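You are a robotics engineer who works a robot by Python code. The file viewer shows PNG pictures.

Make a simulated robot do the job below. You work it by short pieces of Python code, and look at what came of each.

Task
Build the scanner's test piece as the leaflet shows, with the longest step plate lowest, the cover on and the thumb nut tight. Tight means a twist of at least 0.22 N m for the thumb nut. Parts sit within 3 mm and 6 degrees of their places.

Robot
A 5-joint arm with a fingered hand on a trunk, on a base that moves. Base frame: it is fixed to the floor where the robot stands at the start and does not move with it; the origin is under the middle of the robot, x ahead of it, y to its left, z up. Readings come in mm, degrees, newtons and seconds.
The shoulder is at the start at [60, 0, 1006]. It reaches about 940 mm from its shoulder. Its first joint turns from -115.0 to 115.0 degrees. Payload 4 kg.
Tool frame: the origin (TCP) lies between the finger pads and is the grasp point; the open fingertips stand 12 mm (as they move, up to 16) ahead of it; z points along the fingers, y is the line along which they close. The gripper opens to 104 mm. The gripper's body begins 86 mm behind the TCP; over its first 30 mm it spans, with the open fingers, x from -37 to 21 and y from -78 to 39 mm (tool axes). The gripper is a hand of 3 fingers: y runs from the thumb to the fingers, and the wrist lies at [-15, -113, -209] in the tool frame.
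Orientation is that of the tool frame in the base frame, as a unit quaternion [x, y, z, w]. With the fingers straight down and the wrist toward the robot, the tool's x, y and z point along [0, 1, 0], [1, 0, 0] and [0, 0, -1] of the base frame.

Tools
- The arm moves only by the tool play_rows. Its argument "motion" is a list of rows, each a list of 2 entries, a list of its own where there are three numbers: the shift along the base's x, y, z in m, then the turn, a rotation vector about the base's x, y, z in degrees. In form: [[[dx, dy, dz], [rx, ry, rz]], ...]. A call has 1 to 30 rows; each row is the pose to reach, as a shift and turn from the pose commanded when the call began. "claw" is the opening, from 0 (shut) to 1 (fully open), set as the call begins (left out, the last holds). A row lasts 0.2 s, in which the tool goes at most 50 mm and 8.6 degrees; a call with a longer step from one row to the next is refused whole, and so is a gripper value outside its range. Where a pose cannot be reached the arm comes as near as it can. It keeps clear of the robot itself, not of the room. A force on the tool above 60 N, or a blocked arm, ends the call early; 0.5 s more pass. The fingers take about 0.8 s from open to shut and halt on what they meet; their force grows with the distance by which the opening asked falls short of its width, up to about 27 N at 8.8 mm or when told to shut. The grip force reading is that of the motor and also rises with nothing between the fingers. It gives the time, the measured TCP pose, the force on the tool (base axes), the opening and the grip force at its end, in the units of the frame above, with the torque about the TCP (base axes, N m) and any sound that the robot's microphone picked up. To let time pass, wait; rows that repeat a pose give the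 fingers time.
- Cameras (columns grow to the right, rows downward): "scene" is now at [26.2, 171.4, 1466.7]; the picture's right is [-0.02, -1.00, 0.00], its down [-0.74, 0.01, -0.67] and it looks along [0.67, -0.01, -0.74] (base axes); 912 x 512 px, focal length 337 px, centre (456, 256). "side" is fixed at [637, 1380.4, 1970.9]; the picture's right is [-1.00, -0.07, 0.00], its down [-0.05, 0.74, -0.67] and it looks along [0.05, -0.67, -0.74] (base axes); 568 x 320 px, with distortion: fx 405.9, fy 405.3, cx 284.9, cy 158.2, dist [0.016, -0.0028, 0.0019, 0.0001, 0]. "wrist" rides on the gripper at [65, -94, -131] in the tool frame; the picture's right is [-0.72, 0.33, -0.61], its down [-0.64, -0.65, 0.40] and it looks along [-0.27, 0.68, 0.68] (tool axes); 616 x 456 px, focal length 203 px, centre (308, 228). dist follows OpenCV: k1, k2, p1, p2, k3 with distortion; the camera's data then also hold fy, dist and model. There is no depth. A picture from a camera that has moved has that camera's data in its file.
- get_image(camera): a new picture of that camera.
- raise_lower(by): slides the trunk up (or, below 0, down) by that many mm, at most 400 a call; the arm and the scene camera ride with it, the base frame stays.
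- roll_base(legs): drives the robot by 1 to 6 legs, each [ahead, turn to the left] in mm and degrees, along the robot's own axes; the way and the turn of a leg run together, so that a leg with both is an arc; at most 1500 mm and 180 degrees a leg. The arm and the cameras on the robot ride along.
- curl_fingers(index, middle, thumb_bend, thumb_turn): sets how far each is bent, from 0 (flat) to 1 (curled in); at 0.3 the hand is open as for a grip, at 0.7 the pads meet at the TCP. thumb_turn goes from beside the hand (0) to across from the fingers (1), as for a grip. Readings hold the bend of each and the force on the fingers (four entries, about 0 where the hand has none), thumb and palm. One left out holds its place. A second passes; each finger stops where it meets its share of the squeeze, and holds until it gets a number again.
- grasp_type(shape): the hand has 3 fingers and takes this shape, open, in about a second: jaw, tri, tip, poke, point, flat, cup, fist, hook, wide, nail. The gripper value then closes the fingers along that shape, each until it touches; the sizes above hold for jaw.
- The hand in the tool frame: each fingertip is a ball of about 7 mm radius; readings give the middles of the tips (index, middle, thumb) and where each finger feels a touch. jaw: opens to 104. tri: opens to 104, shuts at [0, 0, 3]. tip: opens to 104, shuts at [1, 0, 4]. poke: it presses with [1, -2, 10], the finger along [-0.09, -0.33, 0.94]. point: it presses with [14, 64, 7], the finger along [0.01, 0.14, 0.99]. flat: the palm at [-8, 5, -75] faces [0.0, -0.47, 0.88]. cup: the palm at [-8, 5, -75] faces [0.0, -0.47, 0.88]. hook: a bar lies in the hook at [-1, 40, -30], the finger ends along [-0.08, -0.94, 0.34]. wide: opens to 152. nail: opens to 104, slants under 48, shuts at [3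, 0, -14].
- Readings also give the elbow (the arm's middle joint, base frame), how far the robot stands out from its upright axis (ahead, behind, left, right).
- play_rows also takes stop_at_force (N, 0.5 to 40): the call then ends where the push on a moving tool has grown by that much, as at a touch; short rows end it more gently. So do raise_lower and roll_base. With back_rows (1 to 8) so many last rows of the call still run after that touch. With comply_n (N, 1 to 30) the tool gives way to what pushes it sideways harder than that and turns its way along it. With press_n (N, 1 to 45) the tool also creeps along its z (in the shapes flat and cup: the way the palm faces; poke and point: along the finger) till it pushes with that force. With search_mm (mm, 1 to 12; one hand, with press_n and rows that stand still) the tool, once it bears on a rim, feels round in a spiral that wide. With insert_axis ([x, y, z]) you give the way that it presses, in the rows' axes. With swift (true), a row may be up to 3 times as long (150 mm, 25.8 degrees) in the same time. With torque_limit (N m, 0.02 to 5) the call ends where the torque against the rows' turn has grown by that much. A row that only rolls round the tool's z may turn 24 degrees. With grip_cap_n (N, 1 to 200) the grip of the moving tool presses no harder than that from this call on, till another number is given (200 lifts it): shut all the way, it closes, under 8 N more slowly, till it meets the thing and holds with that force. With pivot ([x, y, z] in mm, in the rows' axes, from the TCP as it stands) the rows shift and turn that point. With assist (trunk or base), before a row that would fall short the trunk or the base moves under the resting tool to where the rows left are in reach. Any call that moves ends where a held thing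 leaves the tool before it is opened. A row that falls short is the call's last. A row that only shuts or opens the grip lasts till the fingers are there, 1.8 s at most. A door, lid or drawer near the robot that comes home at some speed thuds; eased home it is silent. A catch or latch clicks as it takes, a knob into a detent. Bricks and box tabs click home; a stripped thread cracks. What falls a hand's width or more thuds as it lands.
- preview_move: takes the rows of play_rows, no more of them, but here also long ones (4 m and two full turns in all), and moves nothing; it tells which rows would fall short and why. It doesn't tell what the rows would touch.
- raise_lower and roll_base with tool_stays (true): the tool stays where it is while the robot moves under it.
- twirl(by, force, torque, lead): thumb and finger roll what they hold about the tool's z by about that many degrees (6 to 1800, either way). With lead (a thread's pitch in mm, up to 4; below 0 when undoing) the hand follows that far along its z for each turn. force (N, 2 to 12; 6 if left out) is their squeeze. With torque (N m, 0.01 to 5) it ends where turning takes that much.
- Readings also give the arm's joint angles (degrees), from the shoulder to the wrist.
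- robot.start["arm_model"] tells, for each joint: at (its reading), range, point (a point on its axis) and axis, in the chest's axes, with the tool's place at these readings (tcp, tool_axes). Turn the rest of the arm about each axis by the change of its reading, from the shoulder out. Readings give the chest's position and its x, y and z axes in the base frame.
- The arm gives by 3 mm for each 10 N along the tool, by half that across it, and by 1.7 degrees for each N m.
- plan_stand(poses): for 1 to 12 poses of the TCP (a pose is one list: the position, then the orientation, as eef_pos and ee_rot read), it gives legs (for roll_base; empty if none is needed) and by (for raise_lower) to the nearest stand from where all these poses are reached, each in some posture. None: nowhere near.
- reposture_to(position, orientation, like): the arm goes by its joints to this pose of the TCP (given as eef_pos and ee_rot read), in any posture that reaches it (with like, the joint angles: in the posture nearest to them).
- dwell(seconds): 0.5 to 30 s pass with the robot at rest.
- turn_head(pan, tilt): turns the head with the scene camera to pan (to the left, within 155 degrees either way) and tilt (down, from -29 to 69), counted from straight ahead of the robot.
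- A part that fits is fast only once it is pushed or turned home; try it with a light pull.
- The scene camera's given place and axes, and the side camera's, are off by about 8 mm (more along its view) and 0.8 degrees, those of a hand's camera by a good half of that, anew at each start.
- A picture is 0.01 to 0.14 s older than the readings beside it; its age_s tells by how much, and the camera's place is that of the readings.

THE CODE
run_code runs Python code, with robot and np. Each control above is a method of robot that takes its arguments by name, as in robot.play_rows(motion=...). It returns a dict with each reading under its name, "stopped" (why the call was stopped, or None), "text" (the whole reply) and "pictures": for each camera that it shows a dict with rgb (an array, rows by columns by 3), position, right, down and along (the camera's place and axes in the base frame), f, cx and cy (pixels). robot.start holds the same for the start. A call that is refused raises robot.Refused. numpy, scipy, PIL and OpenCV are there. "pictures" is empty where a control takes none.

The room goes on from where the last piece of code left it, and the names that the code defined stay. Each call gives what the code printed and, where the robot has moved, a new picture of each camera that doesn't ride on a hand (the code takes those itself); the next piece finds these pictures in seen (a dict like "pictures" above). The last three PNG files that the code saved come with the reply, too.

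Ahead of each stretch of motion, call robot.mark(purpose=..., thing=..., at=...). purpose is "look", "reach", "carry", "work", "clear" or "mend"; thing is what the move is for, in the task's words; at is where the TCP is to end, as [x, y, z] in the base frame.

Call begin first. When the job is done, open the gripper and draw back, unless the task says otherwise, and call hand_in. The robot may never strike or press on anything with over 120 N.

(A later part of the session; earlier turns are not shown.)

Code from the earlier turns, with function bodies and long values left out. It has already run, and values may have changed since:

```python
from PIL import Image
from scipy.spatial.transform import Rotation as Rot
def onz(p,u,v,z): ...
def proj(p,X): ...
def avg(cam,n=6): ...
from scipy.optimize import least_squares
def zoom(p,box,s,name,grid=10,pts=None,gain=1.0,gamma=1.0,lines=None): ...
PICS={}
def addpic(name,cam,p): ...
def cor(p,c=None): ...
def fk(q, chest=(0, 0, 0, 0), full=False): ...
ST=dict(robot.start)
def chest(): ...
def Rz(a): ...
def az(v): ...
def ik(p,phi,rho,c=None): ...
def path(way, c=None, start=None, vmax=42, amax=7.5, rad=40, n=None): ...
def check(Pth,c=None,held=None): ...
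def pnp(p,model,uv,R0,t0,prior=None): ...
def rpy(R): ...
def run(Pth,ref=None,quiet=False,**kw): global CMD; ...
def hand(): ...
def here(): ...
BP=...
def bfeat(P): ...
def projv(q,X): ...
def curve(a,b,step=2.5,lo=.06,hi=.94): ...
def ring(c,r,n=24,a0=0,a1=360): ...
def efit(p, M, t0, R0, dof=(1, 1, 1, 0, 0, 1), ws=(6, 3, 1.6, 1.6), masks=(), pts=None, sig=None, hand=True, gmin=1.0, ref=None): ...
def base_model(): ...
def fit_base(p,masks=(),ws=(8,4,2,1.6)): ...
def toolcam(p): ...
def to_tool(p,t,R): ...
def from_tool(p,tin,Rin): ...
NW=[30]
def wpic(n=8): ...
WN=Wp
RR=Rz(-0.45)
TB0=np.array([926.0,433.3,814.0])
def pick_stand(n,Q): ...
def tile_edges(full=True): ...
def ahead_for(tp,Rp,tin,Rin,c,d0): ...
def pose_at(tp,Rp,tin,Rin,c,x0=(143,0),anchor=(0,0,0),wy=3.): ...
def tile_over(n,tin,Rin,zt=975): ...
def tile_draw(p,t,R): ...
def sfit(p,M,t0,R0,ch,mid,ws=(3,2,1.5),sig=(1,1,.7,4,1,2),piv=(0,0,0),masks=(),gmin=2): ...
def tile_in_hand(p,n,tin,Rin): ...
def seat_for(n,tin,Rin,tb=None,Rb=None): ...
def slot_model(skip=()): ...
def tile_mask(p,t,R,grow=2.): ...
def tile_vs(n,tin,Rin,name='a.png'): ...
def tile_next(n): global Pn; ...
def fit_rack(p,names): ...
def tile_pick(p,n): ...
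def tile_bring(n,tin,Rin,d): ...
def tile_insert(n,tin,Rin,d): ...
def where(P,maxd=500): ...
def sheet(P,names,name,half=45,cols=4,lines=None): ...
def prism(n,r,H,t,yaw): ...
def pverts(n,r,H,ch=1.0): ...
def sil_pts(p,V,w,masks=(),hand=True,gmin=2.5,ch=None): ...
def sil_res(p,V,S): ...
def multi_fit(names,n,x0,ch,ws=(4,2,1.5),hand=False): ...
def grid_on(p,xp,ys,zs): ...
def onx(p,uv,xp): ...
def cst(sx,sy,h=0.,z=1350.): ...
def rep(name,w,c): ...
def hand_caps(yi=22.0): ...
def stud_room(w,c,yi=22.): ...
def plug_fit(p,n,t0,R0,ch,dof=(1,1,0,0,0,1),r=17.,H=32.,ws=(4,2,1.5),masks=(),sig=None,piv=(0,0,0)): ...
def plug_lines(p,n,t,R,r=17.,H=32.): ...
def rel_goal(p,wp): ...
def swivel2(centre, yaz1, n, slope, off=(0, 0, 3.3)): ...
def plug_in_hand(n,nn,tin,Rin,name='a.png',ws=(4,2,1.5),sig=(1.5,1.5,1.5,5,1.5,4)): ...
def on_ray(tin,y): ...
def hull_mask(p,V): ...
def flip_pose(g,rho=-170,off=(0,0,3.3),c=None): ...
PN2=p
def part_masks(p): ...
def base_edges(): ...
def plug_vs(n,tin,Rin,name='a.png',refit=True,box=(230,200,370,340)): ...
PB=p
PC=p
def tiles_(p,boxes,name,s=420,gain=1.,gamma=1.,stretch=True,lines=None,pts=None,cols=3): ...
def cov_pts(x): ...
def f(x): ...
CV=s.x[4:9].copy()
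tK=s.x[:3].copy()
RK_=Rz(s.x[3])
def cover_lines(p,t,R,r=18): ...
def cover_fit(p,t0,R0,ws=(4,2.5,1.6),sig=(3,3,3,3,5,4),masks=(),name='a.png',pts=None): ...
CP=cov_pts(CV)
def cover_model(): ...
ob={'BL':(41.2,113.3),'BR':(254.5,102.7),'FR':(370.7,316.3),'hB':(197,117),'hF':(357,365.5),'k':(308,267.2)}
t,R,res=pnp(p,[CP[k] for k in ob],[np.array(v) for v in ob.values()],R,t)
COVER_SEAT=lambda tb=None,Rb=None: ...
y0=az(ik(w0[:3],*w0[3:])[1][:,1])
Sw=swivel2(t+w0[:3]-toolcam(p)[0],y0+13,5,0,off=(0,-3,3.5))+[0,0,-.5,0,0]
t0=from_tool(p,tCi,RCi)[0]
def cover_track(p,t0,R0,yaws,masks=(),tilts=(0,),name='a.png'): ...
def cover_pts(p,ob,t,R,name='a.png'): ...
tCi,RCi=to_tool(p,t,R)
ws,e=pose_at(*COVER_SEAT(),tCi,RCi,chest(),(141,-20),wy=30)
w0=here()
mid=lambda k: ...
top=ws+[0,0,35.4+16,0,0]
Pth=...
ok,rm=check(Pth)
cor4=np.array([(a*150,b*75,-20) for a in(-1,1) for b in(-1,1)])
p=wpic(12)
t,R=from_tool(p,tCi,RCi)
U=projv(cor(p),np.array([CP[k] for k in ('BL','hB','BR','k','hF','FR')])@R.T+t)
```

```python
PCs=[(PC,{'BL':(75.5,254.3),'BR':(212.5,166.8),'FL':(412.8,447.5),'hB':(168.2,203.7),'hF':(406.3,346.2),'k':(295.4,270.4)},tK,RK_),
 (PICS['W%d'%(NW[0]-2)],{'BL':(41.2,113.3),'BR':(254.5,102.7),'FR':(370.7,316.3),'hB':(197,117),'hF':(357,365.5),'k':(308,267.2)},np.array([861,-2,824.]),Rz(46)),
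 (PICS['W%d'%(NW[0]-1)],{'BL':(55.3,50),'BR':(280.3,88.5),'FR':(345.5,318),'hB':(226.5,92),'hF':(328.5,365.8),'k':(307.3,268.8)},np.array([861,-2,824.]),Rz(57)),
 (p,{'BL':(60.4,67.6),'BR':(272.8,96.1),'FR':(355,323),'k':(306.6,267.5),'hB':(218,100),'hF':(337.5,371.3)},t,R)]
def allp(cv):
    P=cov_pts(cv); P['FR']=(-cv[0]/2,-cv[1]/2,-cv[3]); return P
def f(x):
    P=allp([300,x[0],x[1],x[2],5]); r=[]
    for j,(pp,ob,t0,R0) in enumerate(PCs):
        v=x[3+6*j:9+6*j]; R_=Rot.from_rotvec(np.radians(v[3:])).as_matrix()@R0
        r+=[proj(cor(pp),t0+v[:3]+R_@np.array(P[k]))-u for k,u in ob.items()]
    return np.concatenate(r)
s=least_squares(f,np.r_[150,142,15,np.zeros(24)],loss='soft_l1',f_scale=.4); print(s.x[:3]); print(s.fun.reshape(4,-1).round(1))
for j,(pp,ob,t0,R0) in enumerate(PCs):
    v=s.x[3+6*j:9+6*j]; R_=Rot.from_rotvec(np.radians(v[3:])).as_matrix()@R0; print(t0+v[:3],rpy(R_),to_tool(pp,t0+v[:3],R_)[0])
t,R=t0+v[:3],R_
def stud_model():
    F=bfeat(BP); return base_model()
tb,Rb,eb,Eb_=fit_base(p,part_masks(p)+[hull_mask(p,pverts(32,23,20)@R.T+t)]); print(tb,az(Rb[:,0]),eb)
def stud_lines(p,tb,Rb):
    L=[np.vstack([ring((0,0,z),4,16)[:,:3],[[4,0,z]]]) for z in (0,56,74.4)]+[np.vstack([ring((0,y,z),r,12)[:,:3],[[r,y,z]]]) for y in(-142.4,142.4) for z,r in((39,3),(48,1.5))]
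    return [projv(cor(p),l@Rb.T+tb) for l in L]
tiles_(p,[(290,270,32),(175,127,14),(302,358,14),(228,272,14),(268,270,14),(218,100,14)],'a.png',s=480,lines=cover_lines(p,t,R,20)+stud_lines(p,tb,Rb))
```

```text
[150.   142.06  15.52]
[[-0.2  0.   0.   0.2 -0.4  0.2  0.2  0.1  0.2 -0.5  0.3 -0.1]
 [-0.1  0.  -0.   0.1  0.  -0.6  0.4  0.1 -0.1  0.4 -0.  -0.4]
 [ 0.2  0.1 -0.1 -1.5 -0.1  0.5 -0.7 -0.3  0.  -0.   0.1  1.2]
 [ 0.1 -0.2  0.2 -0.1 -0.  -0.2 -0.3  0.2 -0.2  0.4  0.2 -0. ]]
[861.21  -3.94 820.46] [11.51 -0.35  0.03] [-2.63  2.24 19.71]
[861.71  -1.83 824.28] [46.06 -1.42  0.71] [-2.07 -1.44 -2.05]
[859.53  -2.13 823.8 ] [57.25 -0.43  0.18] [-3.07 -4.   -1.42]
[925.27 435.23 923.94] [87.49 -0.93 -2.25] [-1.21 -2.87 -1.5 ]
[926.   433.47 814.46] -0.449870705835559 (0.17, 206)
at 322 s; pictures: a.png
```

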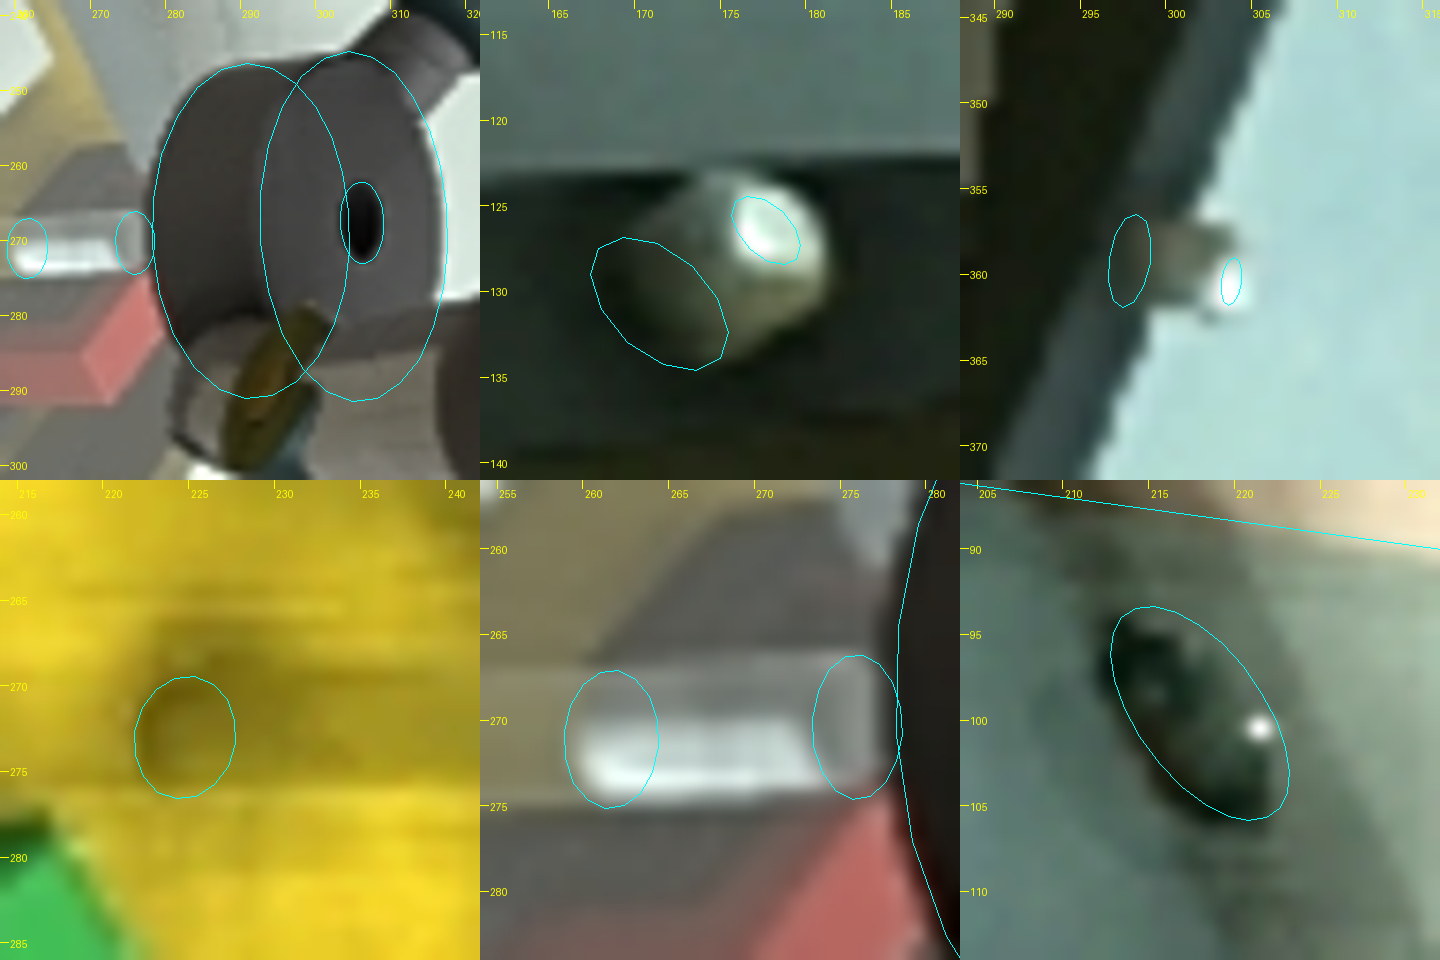

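```python
CV[1]=150.; CV[2]=142.2; CV[3]=15.5; CP=allp(CV); KH=20.5
tCi,RCi=to_tool(p,t,R); pt,Rt=toolcam(p); w0=here()
def aim_cover(p,t,R,tb,Rb,gap,wy):
    # commanded pose that puts the bore's mouth 'gap' above the stud's tip
    tin,Rin=to_tool(p,t,R); pt,Rt=toolcam(p); w0=here(); Rc=ik(w0[:3],*w0[3:])[1]; Rin2=Rc.T@R; tin2=Rc.T@(t-pt)
    w,e=pose_at(tb+[0,0,74.4+gap+KH]+w0[:3]-pt,Rb@Rz(90),tin2,Rin2,chest(),w0[3:],anchor=(0,0,-KH),wy=wy); print('goal',w,'left over',e); return w
w1=aim_cover(p,t,R,tb,Rb,3.5,.8)
run([w0+(w1-w0)*k for k in (.4,.85,1,1)])
def cover_look(tin,Rin,name='a.png',seed=None):
    p=wpic(12); t0,R0=from_tool(p,tin,Rin); M=cover_model(); M=M[~((np.abs(M[:,2]+KH)<.1))]
    t,R,e,E=efit(p,M,t0,R0,dof=(1,1,1,1,1,1),ws=(5,2.5,1.5),sig=(.6,.6,.6,1,3,3),gmin=.4)
    tb,Rb,eb,Eb_=fit_base(p,part_masks(p)+[hull_mask(p,pverts(32,23,20)@R.T+t)])
    d=tb+[0,0,74.4]-(t+R@[0,0,-KH]); dp=[tb+Rb@[0,s_*142.3,48]-(t+R@[s_*142.2,0,-KH]) for s_ in(1,-1)]
    print('cover',t,rpy(R),e,'in tool',to_tool(p,t,R)[0],'base',tb,round(az(Rb[:,0]),2),eb); print('stud tip - bore mouth',d,'left pin - hole',dp[0],'right',dp[1])
    U=projv(cor(p),np.array([CP[k] for k in ('BL','hB','BR','k','hF','FR')])@R.T+t); U[3,0]-=12
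    tiles_(p,[(np.clip(u,25,590),np.clip(v,25,430),30 if i in(1,3,4) else 14) for i,(u,v) in enumerate(U)],name,s=480,lines=cover_lines(p,t,R,20)+stud_lines(p,tb,Rb)); return p,t,R,tb,Rb,d
p,t,R,tb,Rb,d=cover_look(tCi,RCi)
```

```text
goal [930.45 435.17 911.15 137.56 -34.84] left over [-1.06  0.27 -1.38]
t 323.3 p [930.1 435.8 910.6] yaz 12.7 slopes x -22.6 y -0.1 q [ 14.5  65.  109.9 -37.3 -34.7] F [0.0, -0.4, -2.4] w 30.1 g 18.2 stop None 
  off command [-0.35  0.63 -0.55] [ 0.04 -0.03 -0.  ]
cover [927.18 434.43 911.7 ] [87.93 -0.93  0.32] (0.13, 99) in tool [-1.01 -2.76 -1.29] base [926.19 433.49 814.28] -0.6 (0.2, 209)
stud tip - bore mouth [-0.86 -0.62 -2.53] left pin - hole [ -4.49  -0.41 -26.61] right [  2.77  -0.82 -31.25]
at 323 s; pictures: scene, side, a.png
```

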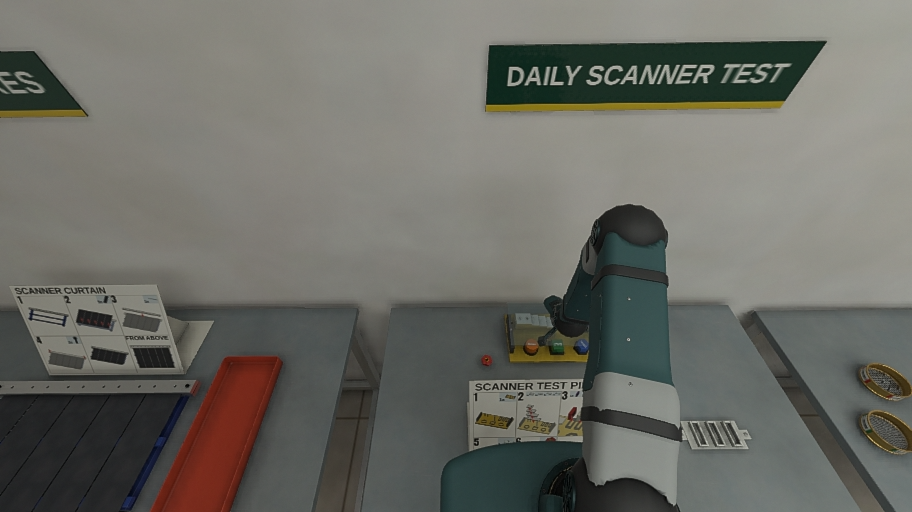

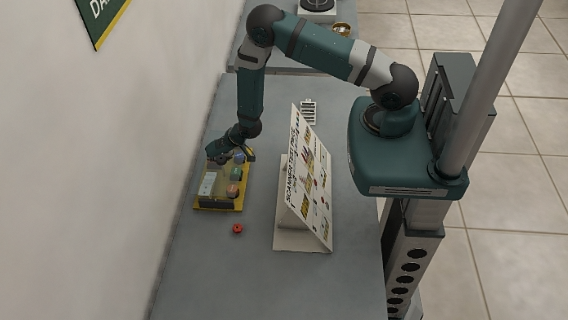

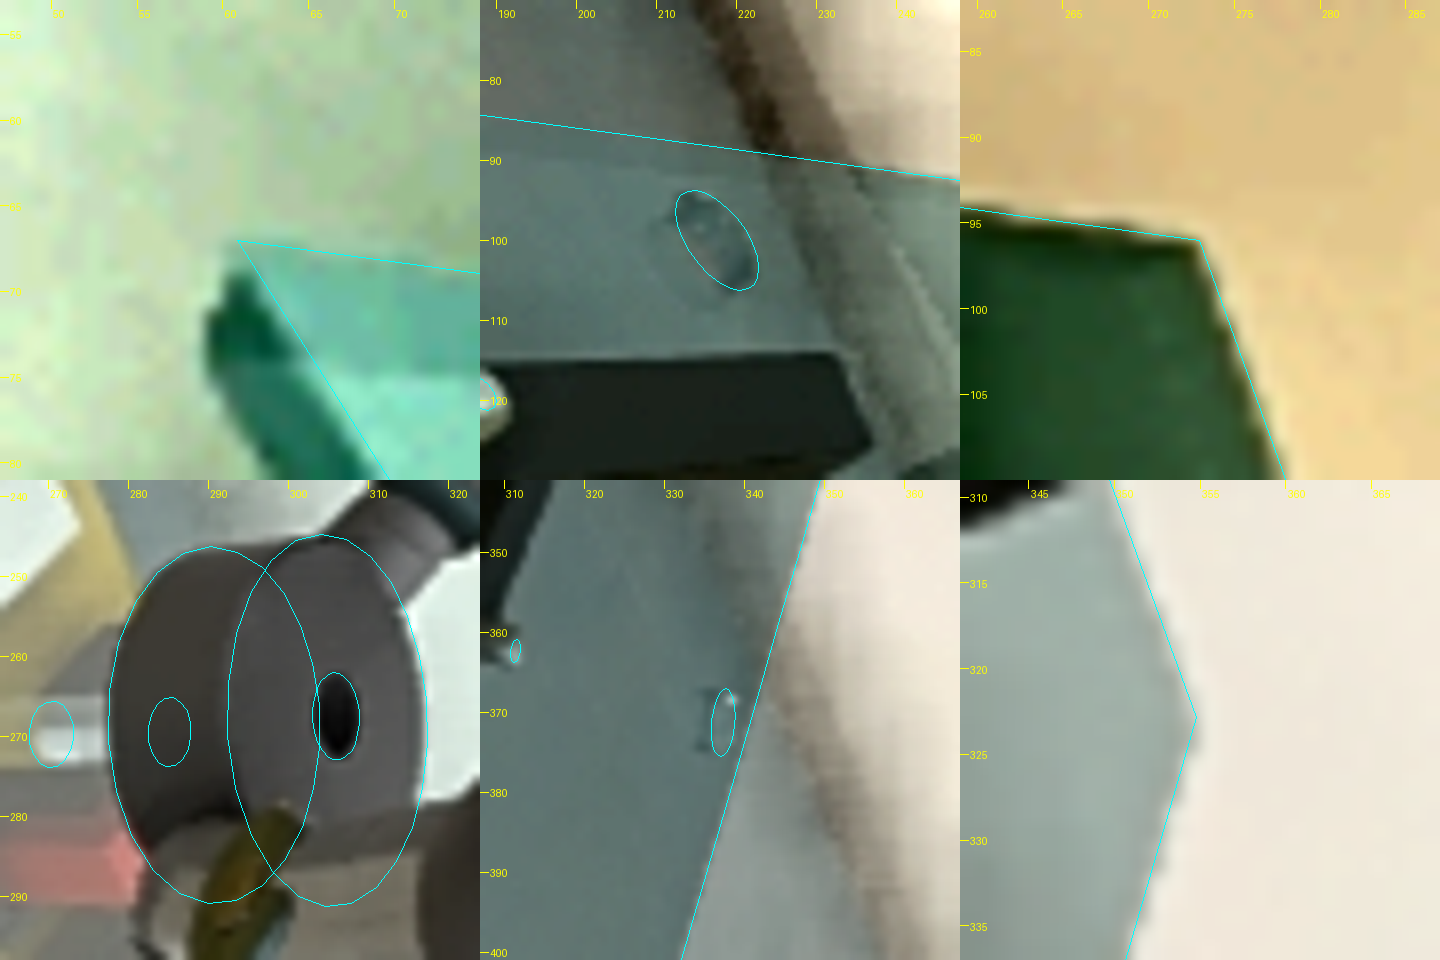

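```python
tCi,RCi=to_tool(p,t,R); w0=here()
robot.mark(purpose='work',thing='cover',at=[float(w0[0]-1),float(w0[1]-.6),float(w0[2]-38)])
r=run([w0+[-.85,-.6,-z,0,0] for z in (.8,2.3,4,6,9,12,15,18,21,23)],stop_at_force=5); hand()
p,t,R,tb,Rb,d=cover_look(tCi,RCi)
```

```text
t 325.6 p [928.  433.9 886.7] yaz 12.6 slopes x -22.6 y -0.0 q [ 14.6  68.8 107.4 -38.7 -34.7] F [1.7, -0.9, -2.7] w 30.1 g 18.3 stop None 
  off command [-1.6  -0.67 -1.45] [ 0.04 -0.06 -0.08]
  shape tip bend [0.61, 1.0, 0.55, 1.0] ff [17.2, 0.0, 0.0, 0.1, 15.6, 0.0] tips [[1.5, 18.5, 3.8], [-8.8, -3.0, -58.7], [2.1, -27.1, 2.9]] ['touch: [[1.4, 14.4, 4.2], -, [2.4, -21.5, 2.8]]']
cover [926.77 434.55 887.76] [87.32 -1.56 -0.2 ] (0.09, 99) in tool [-0.75 -2.74 -1.27] base [927.36 434.33 813.87] -0.43 (0.19, 198)
stud tip - bore mouth [ 0.55  0.34 21.01] left pin - hole [-5.02  0.65 -1.52] right [ 6.11  0.04 -9.27]
at 326 s; pictures: scene, side, a.png
```

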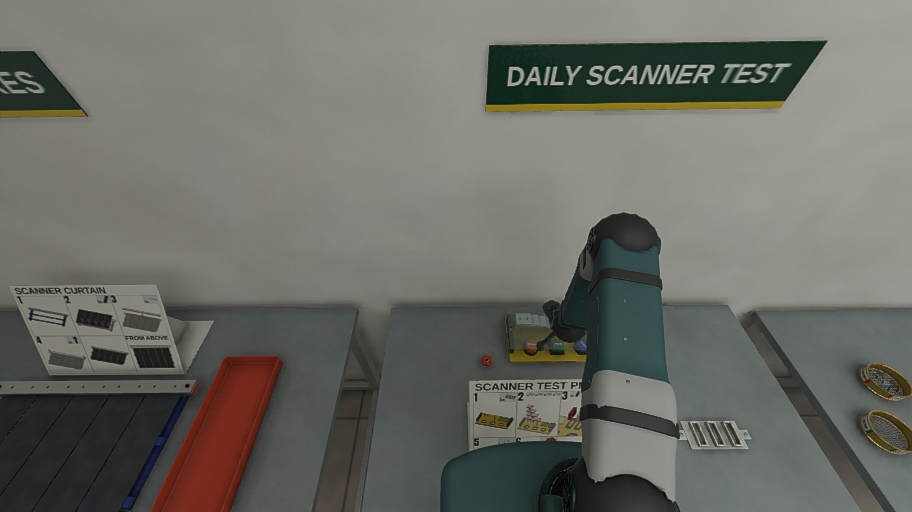

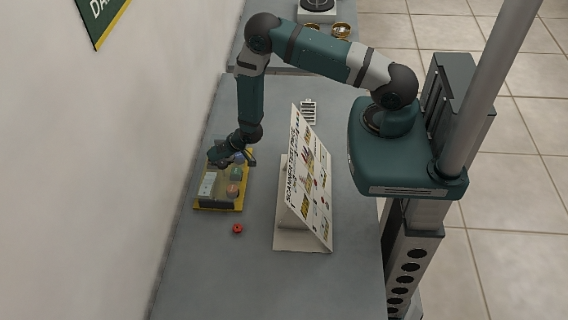

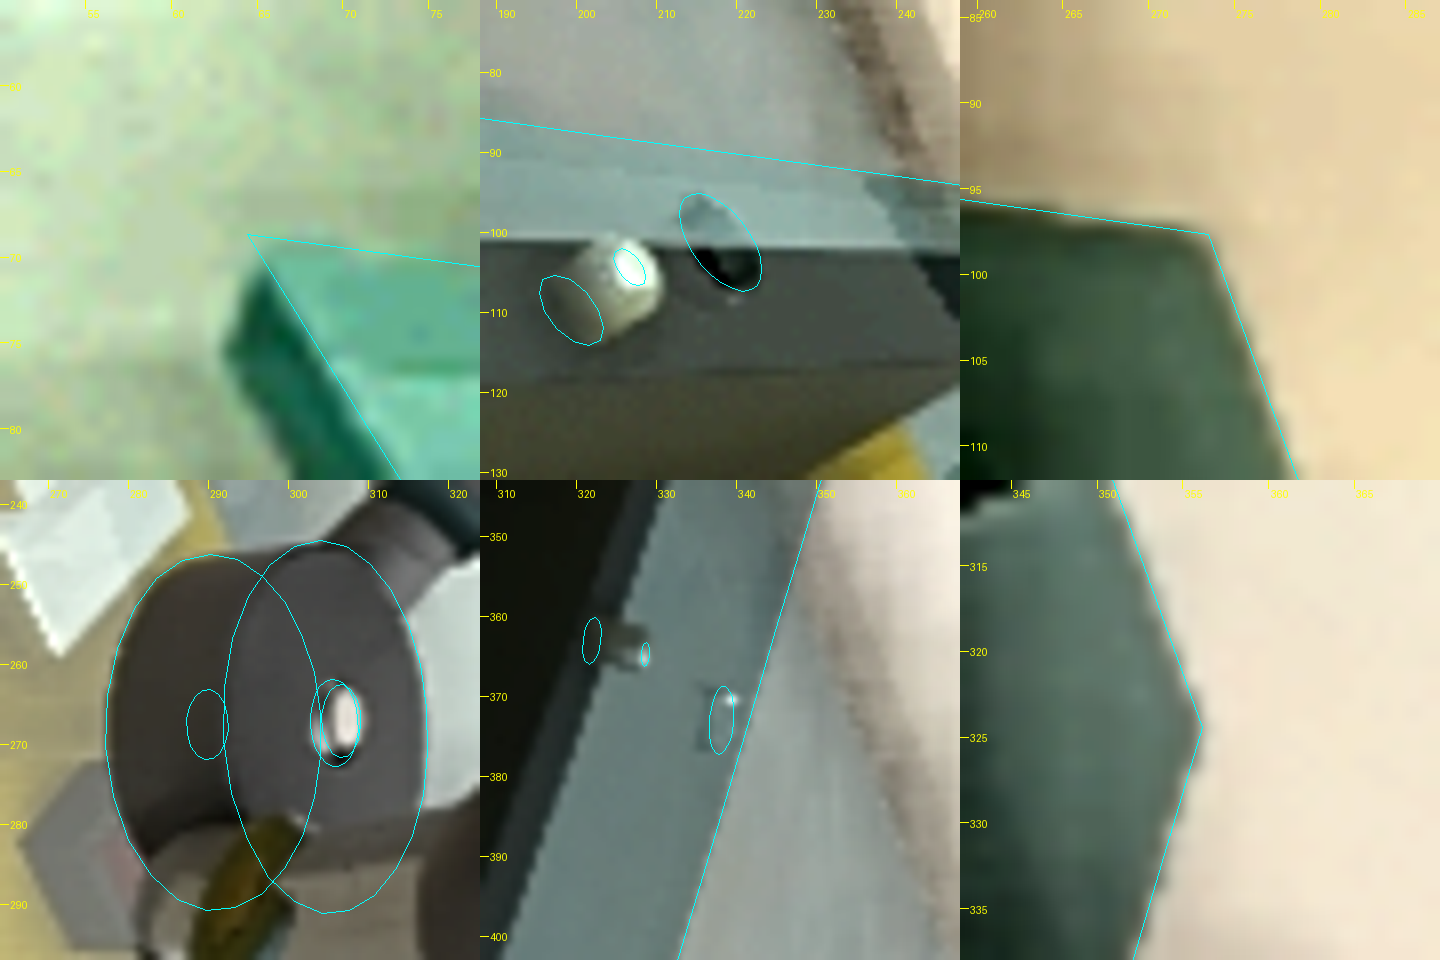

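```python
tCi,RCi=to_tool(p,t,R); w0=here(); R0_=ik(w0[:3],*w0[3:])[1]; y0=az(R0_[:,1])
Sw=swivel2(t+w0[:3]-toolcam(p)[0],y0+2.3,2,np.degrees(np.arcsin(R0_[2,1])),off=(0,-3,3.5))+[.5,.3,1.2,0,0]; print(Sw)
r=run(np.vstack([Sw,Sw[-1:]])); hand()
p,t,R,tb,Rb,d=cover_look(tCi,RCi)
```

```text
[[930.06 434.99 889.32 137.06 -36.25]
 [930.03 435.1  889.29 136.52 -37.68]]
t 326.4 p [928.3 435.7 887.6] yaz 15.0 slopes x -24.8 y -0.1 q [ 14.3  69.  107.9 -40.4 -37.6] F [-0.1, 0.1, -3.1] w 30.1 g 17.7 stop None 
  off command [-1.73  0.6  -1.69] [ 0.09 -0.02  0.04]
  shape tip bend [0.61, 1.0, 0.55, 1.0] ff [16.4, 0.0, 0.1, 0.0, 16.0, 0.2] tips [[1.5, 18.5, 3.8], [-8.8, -3.0, -58.7], [2.1, -27.1, 2.9]] ['touch: [[1.3, 14.8, 3.9], -, [2.7, -23.3, 3.0]]']
cover [924.82 432.85 889.73] [90.34 -2.78 -1.04] (0.17, 98) in tool [-2.15 -3.27 -0.3 ] base [925.24 433.83 814.87] -0.55 (0.19, 201)
stud tip - bore mouth [ 0.05  1.97 20.01] left pin - hole [2.25 2.24 0.52] right [ -2.16   1.71 -13.3 ]
at 326 s; pictures: scene, side, a.png
```

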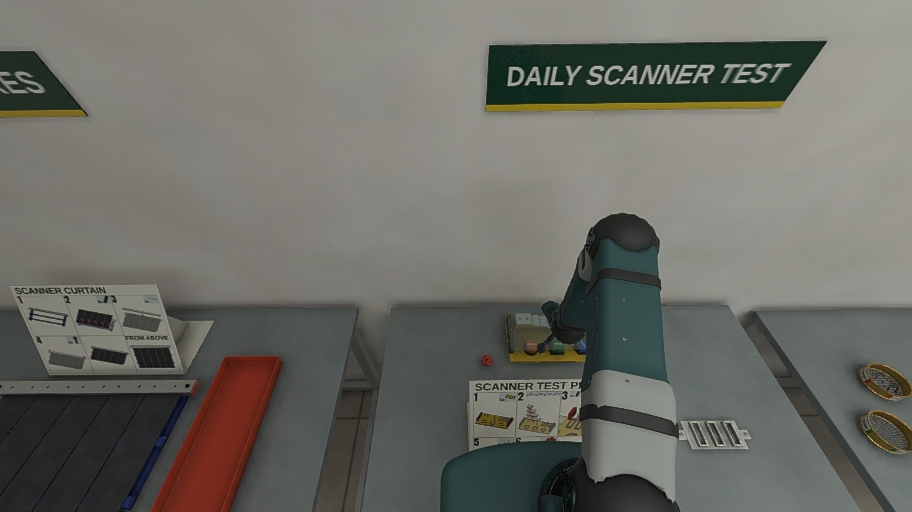

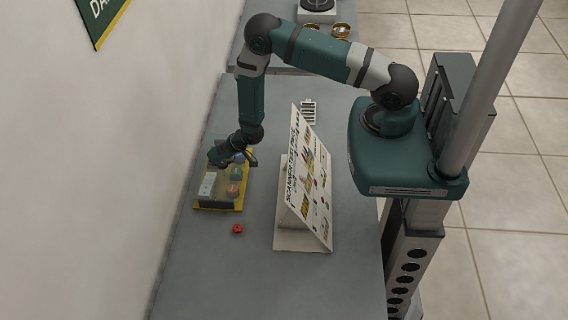

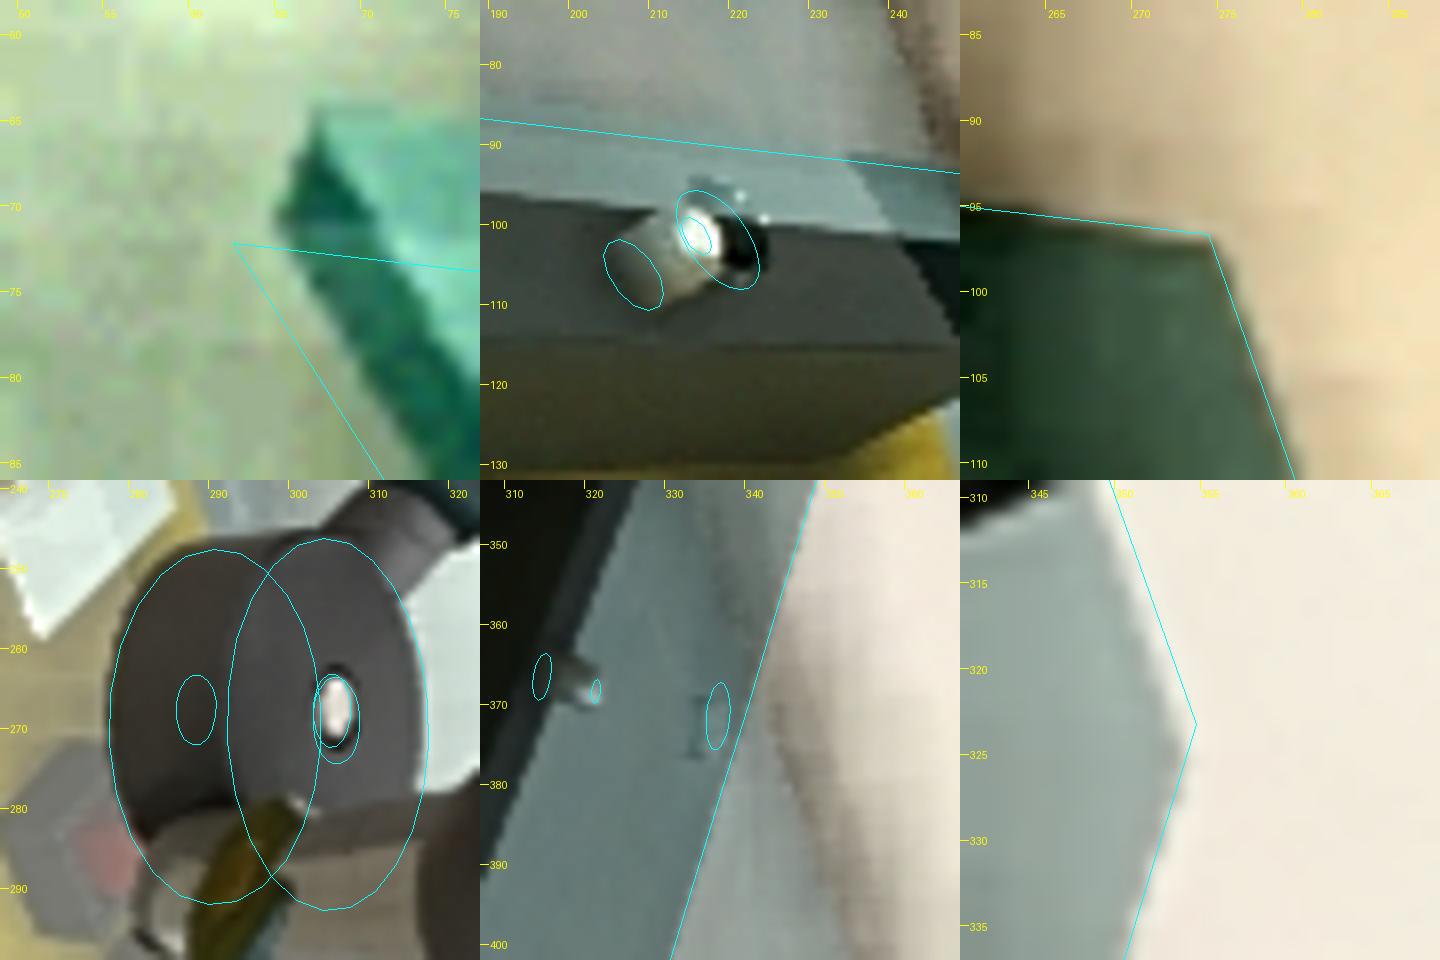

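```python
t,R=cover_pts(p,{'BL':(67.5,64.2),'BR':(274.7,97.3),'FR':(354,326),'k':(306.2,267.6),'hB':(220,101),'hF':(336,373)},t,R)
print([tb+Rb@[0,s_*142.3,48]-(t+R@[s_*142.2,0,-KH]) for s_ in(1,-1)],tb+[0,0,74.4]-(t+R@[0,0,-KH]))
hb=projv(cor(p),np.vstack([ring((142.2,0,-KH),4,24)[:,:3],[[146.2,0,-KH]]])@R.T+t)
tiles_(p,[(215,102,14)],'a.png',s=800,cols=1,lines=cover_lines(p,t,R,20)+stud_lines(p,tb,Rb)+[hb])
```

```text
cover [924.84 434.31 889.83] [89.21 -3.02 -0.17] [-0.1  0.1  0.1  0.5 -0.  -0.9 -0.5  0.1  0.4 -0.6  0.2  0.5] in tool [-0.92 -2.87 -0.97]
[array([-0.25,  0.91,  1.01]), array([  0.97,   0.3 , -13.98])] [ 0.36  0.61 19.91]
at 326 s; pictures: a.png
```

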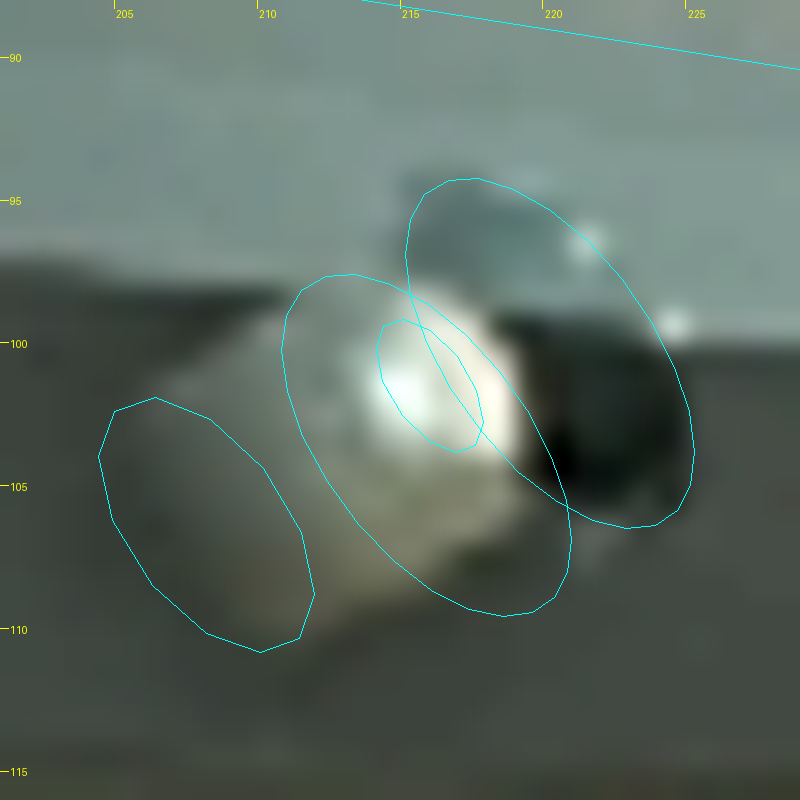

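```python
tCi,RCi=to_tool(p,t,R); w0=here()
r=run([w0+[.3,.5,-z,0,0] for z in (2,4.5,7,9.5,12,14,15.5,16.7,17.5)],stop_at_force=9); hand()
p=wpic(12); tb,Rb,eb,Eb_=fit_base(p,part_masks(p)+[hull_mask(p,pverts(32,23,20)@R.T+from_tool(p,tCi,RCi)[0])]); t,R=tb+[0,0,39+KH],Rb@Rz(90); print(tb,eb,'knob top from hand',from_tool(p,tCi,RCi)[0]-tb)
U=projv(cor(p),np.array([CP[k] for k in ('BL','hB','BR','k','hF','FR')])@R.T+t); U[3,0]-=6
tiles_(p,[(np.clip(u,25,590),np.clip(v,25,430),30 if i==3 else 14) for i,(u,v) in enumerate(U)],'a.png',s=480,lines=cover_lines(p,t,R,20)+stud_lines(p,tb,Rb))
```

```text
t 328.5 p [930.2 436.4 871.9] yaz 15.1 slopes x -24.8 y -0.1 q [ 14.2  71.7 105.7 -40.9 -37.5] F [-0.9, 1.2, 2.8] w 28.3 g 18.2 stop None 
  off command [-0.13  0.8   0.11] [ 0.1   0.   -0.06]
  shape tip bend [0.6, 1.0, 0.55, 1.0] ff [16.1, 0.0, 0.0, 0.0, 16.3, 0.0] tips [[-0.5, 19.1, 3.8], [-8.8, -3.0, -58.7], [-0.5, -27.0, 3.5]] ['touch: [[-1.1, 14.8, 4.2], -, [1.2, -22.2, 2.1]]']
[925.33 433.04 814.25] (0.17, 201) knob top from hand [ 0.23  2.02 59.15]
at 329 s; pictures: scene, side, a.png
```

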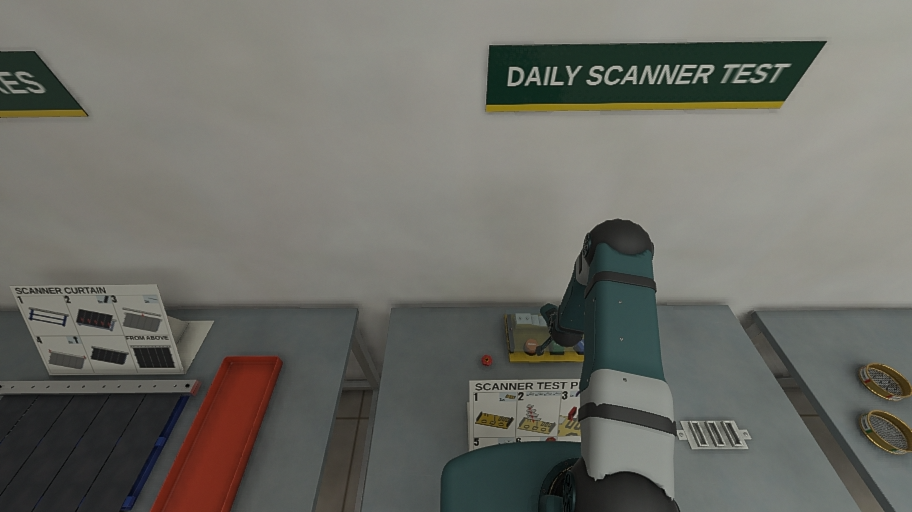

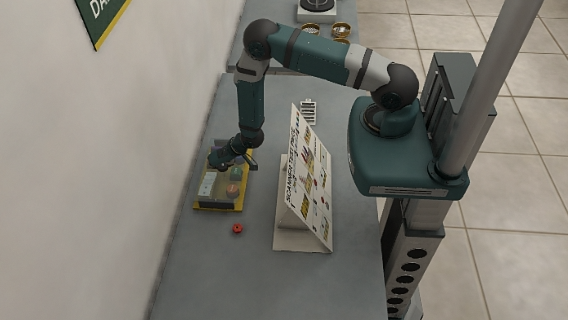

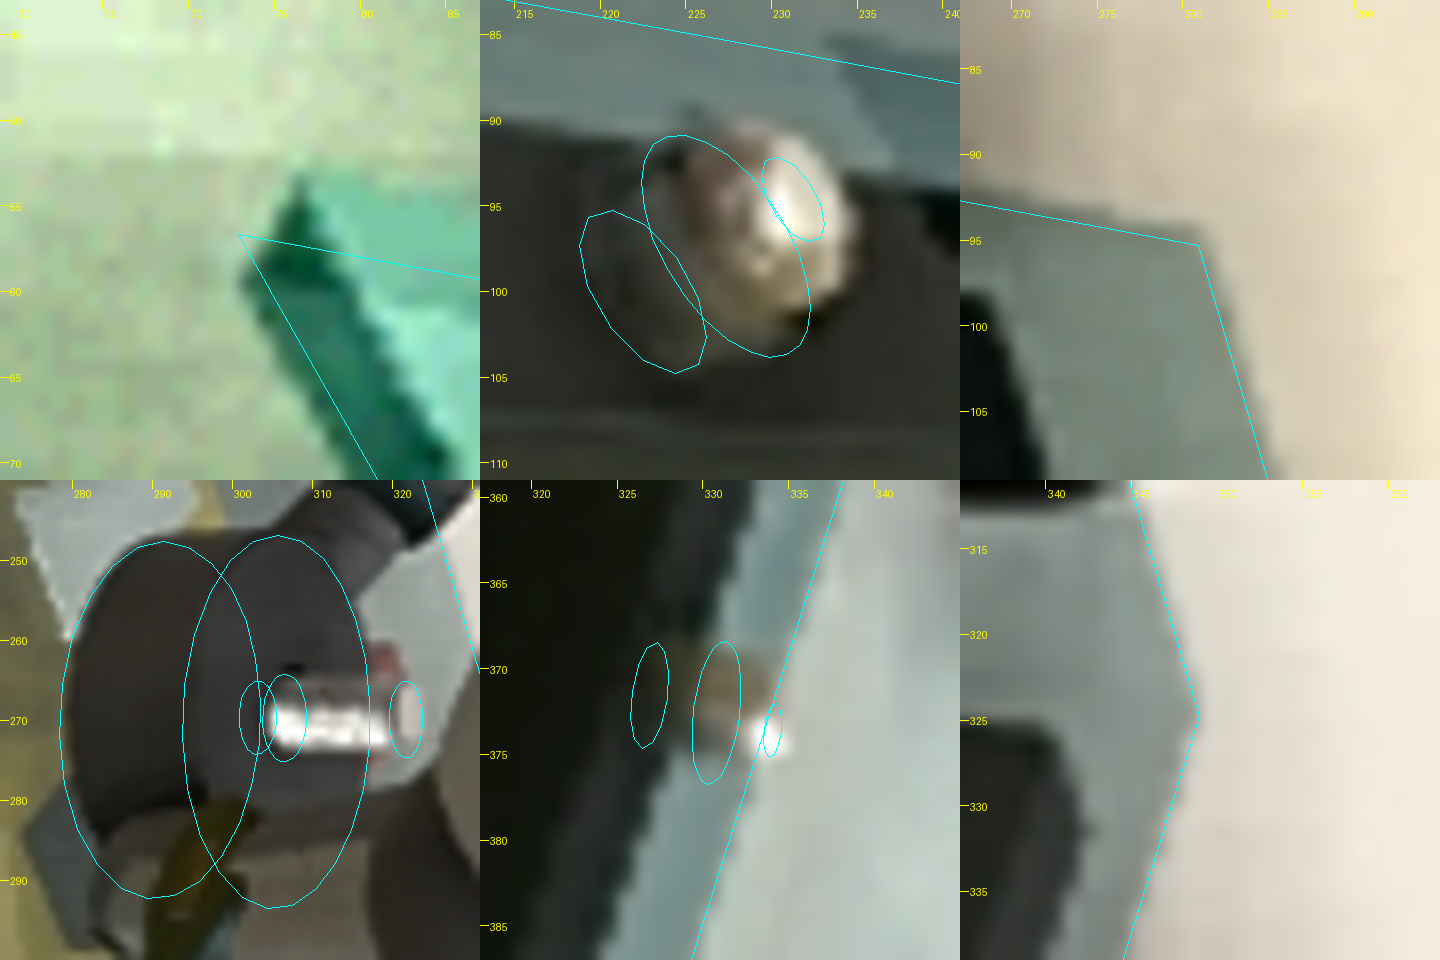

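```python
wn=where((844,657,812),420); print(wn, type(WN) if 'WN' in globals() else None)
names=[n for n,u,d_ in sorted(wn,key=lambda x:x[2])]; names=names[:5]+[n for n in names if PICS[n] is PN2]+names[-2:]
sheet((844,657,812),names[:8],'a.png',half=30)
print(ST["joints allow a turn about the tool's z of"])
```

```text
[('W14', array([186., 438.]), 137), ('W19', array([209., 425.]), 241), ('W26', array([ 26., 342.]), 251), ('W34', array([ 36., 342.]), 252), ('W39', array([210., 393.]), 232), ('W40', array([134., 368.]), 183), ('W44', array([ 38., 349.]), 245), ('W45', array([270., 385.]), 204), ('W46', array([326., 385.]), 188), ('W47', array([375., 384.]), 178), ('W51', array([ 31., 350.]), 262), ('W75', array([ 51., 101.]), 343), ('W76', array([ 51., 101.]), 343), ('W77', array([ 53., 103.]), 345), ('W81', array([420., 355.]), 349), ('W82', array([443., 356.]), 334)] <class 'dict'>
[0.0, 0.0]
at 329 s; pictures: a.png
```

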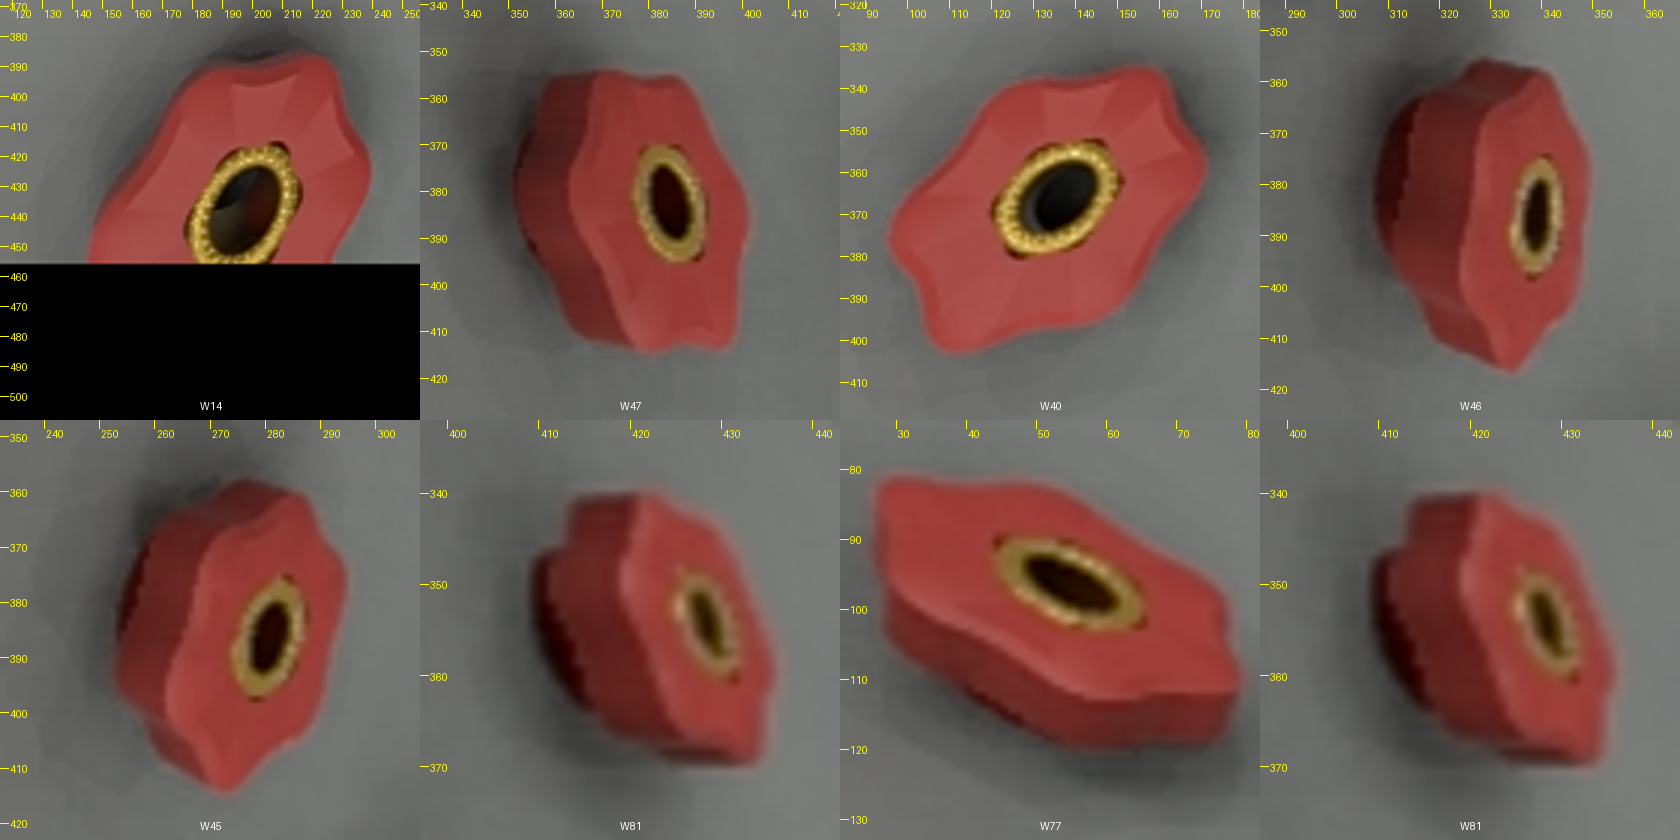

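```python
hc={'W47':(384.6,382.6),'W40':(135.7,366.2),'W46':(339,386.3),'W45':(280.6,386.4),'W81':(428.3,354.4),'W77':(54.3,96.2),'W14':(198,437.5)}
s=least_squares(lambda x:np.concatenate([(proj(cor(PICS[n]),x)-u)*np.linalg.norm(cor(PICS[n])['position']-x)/200 for n,u in hc.items()]),[844,657,821.],loss='soft_l1'); print(s.x,s.fun.round(1)); NUT=s.x.copy()
q=cor(PICS['W40']); c_=onz(q,*hc['W40'],NUT[2])
for u in [(157.5,335.3),(171.3,360),(151,392),(109,403),(95.5,376),(124,341)]:
    v=np.array(onz(q,*u,NUT[2]-1.5))-np.array(onz(q,*hc['W40'],NUT[2]-1.5)); print(np.hypot(*v[:2]).round(1),round(az(v),1),round(az(v)%60,1))
for u in [(141,338.5),(162,377),(131,397),(109,359)]:
    v=np.array(onz(q,*u,NUT[2]-1.5))-np.array(onz(q,*hc['W40'],NUT[2]-1.5)); print('  dent',np.hypot(*v[:2]).round(1),round(az(v)%60,1))
```

```text
[845.21 657.97 821.6 ] [ 1.1 -0.8 -2.1 -1.2 -0.5  0.5 -0.9  0.3 -0.9  1.9  1.7 -0.4 -5.6  1. ]
17.1 15.6 15.6
17.4 -46.7 13.3
17.1 -102.9 17.1
16.9 -165.5 14.5
16.6 137.9 17.9
16.3 73.2 13.2
  dent 14.4 44.1
  dent 16.0 43.1
  dent 14.4 46.2
  dent 14.1 48.9
at 329 s; pictures: none, as the robot has not moved
```

```python
s8=addpic('S8','scene',avg('scene',6)); d8=addpic('D8','side',avg('side',8))
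C0=np.array([683,724,1067.])
for n,pp in (('PB',PB),('S8',s8),('D8',d8)): print(n,proj(cor(pp),C0))
ims=[]
for pp in (PB,s8,d8):
    u=proj(cor(pp),C0); ims.append(zoom(pp,(int(u[0])-15,int(u[1])-15,int(u[0])+15,int(u[1])+15),14,None,grid=5,pts=[u]))
S=Image.new('RGB',(1260,420)); [S.paste(im,(420*i,0)) for i,im in enumerate(ims)]; S.save('a.png')
q_,R_,al,ok=ik(here()[:3],*here()[3:]); pts=fk(q_,chest(),True)[2]; Wp=pts[3]; qs=cor(d8)
circ=lambda c,r:projv(qs,np.array([c+r*(np.cos(a)*qs['right']+np.sin(a)*qs['down']) for a in np.linspace(0,2*np.pi,30)]))
zoom(d8,(205,40,305,170),8,'b.png',grid=10,gamma=.7,lines=[circ(Wp,38),circ(Wp+(pts[2]-Wp)*.15,35),circ(Wp+(pts[2]-Wp)*.5,35)])
```

```text
PB [585.69 117.3 ]
S8 [468.48 380.02]
D8 [283.97 201.77]
at 329 s; pictures: a.png, b.png
```

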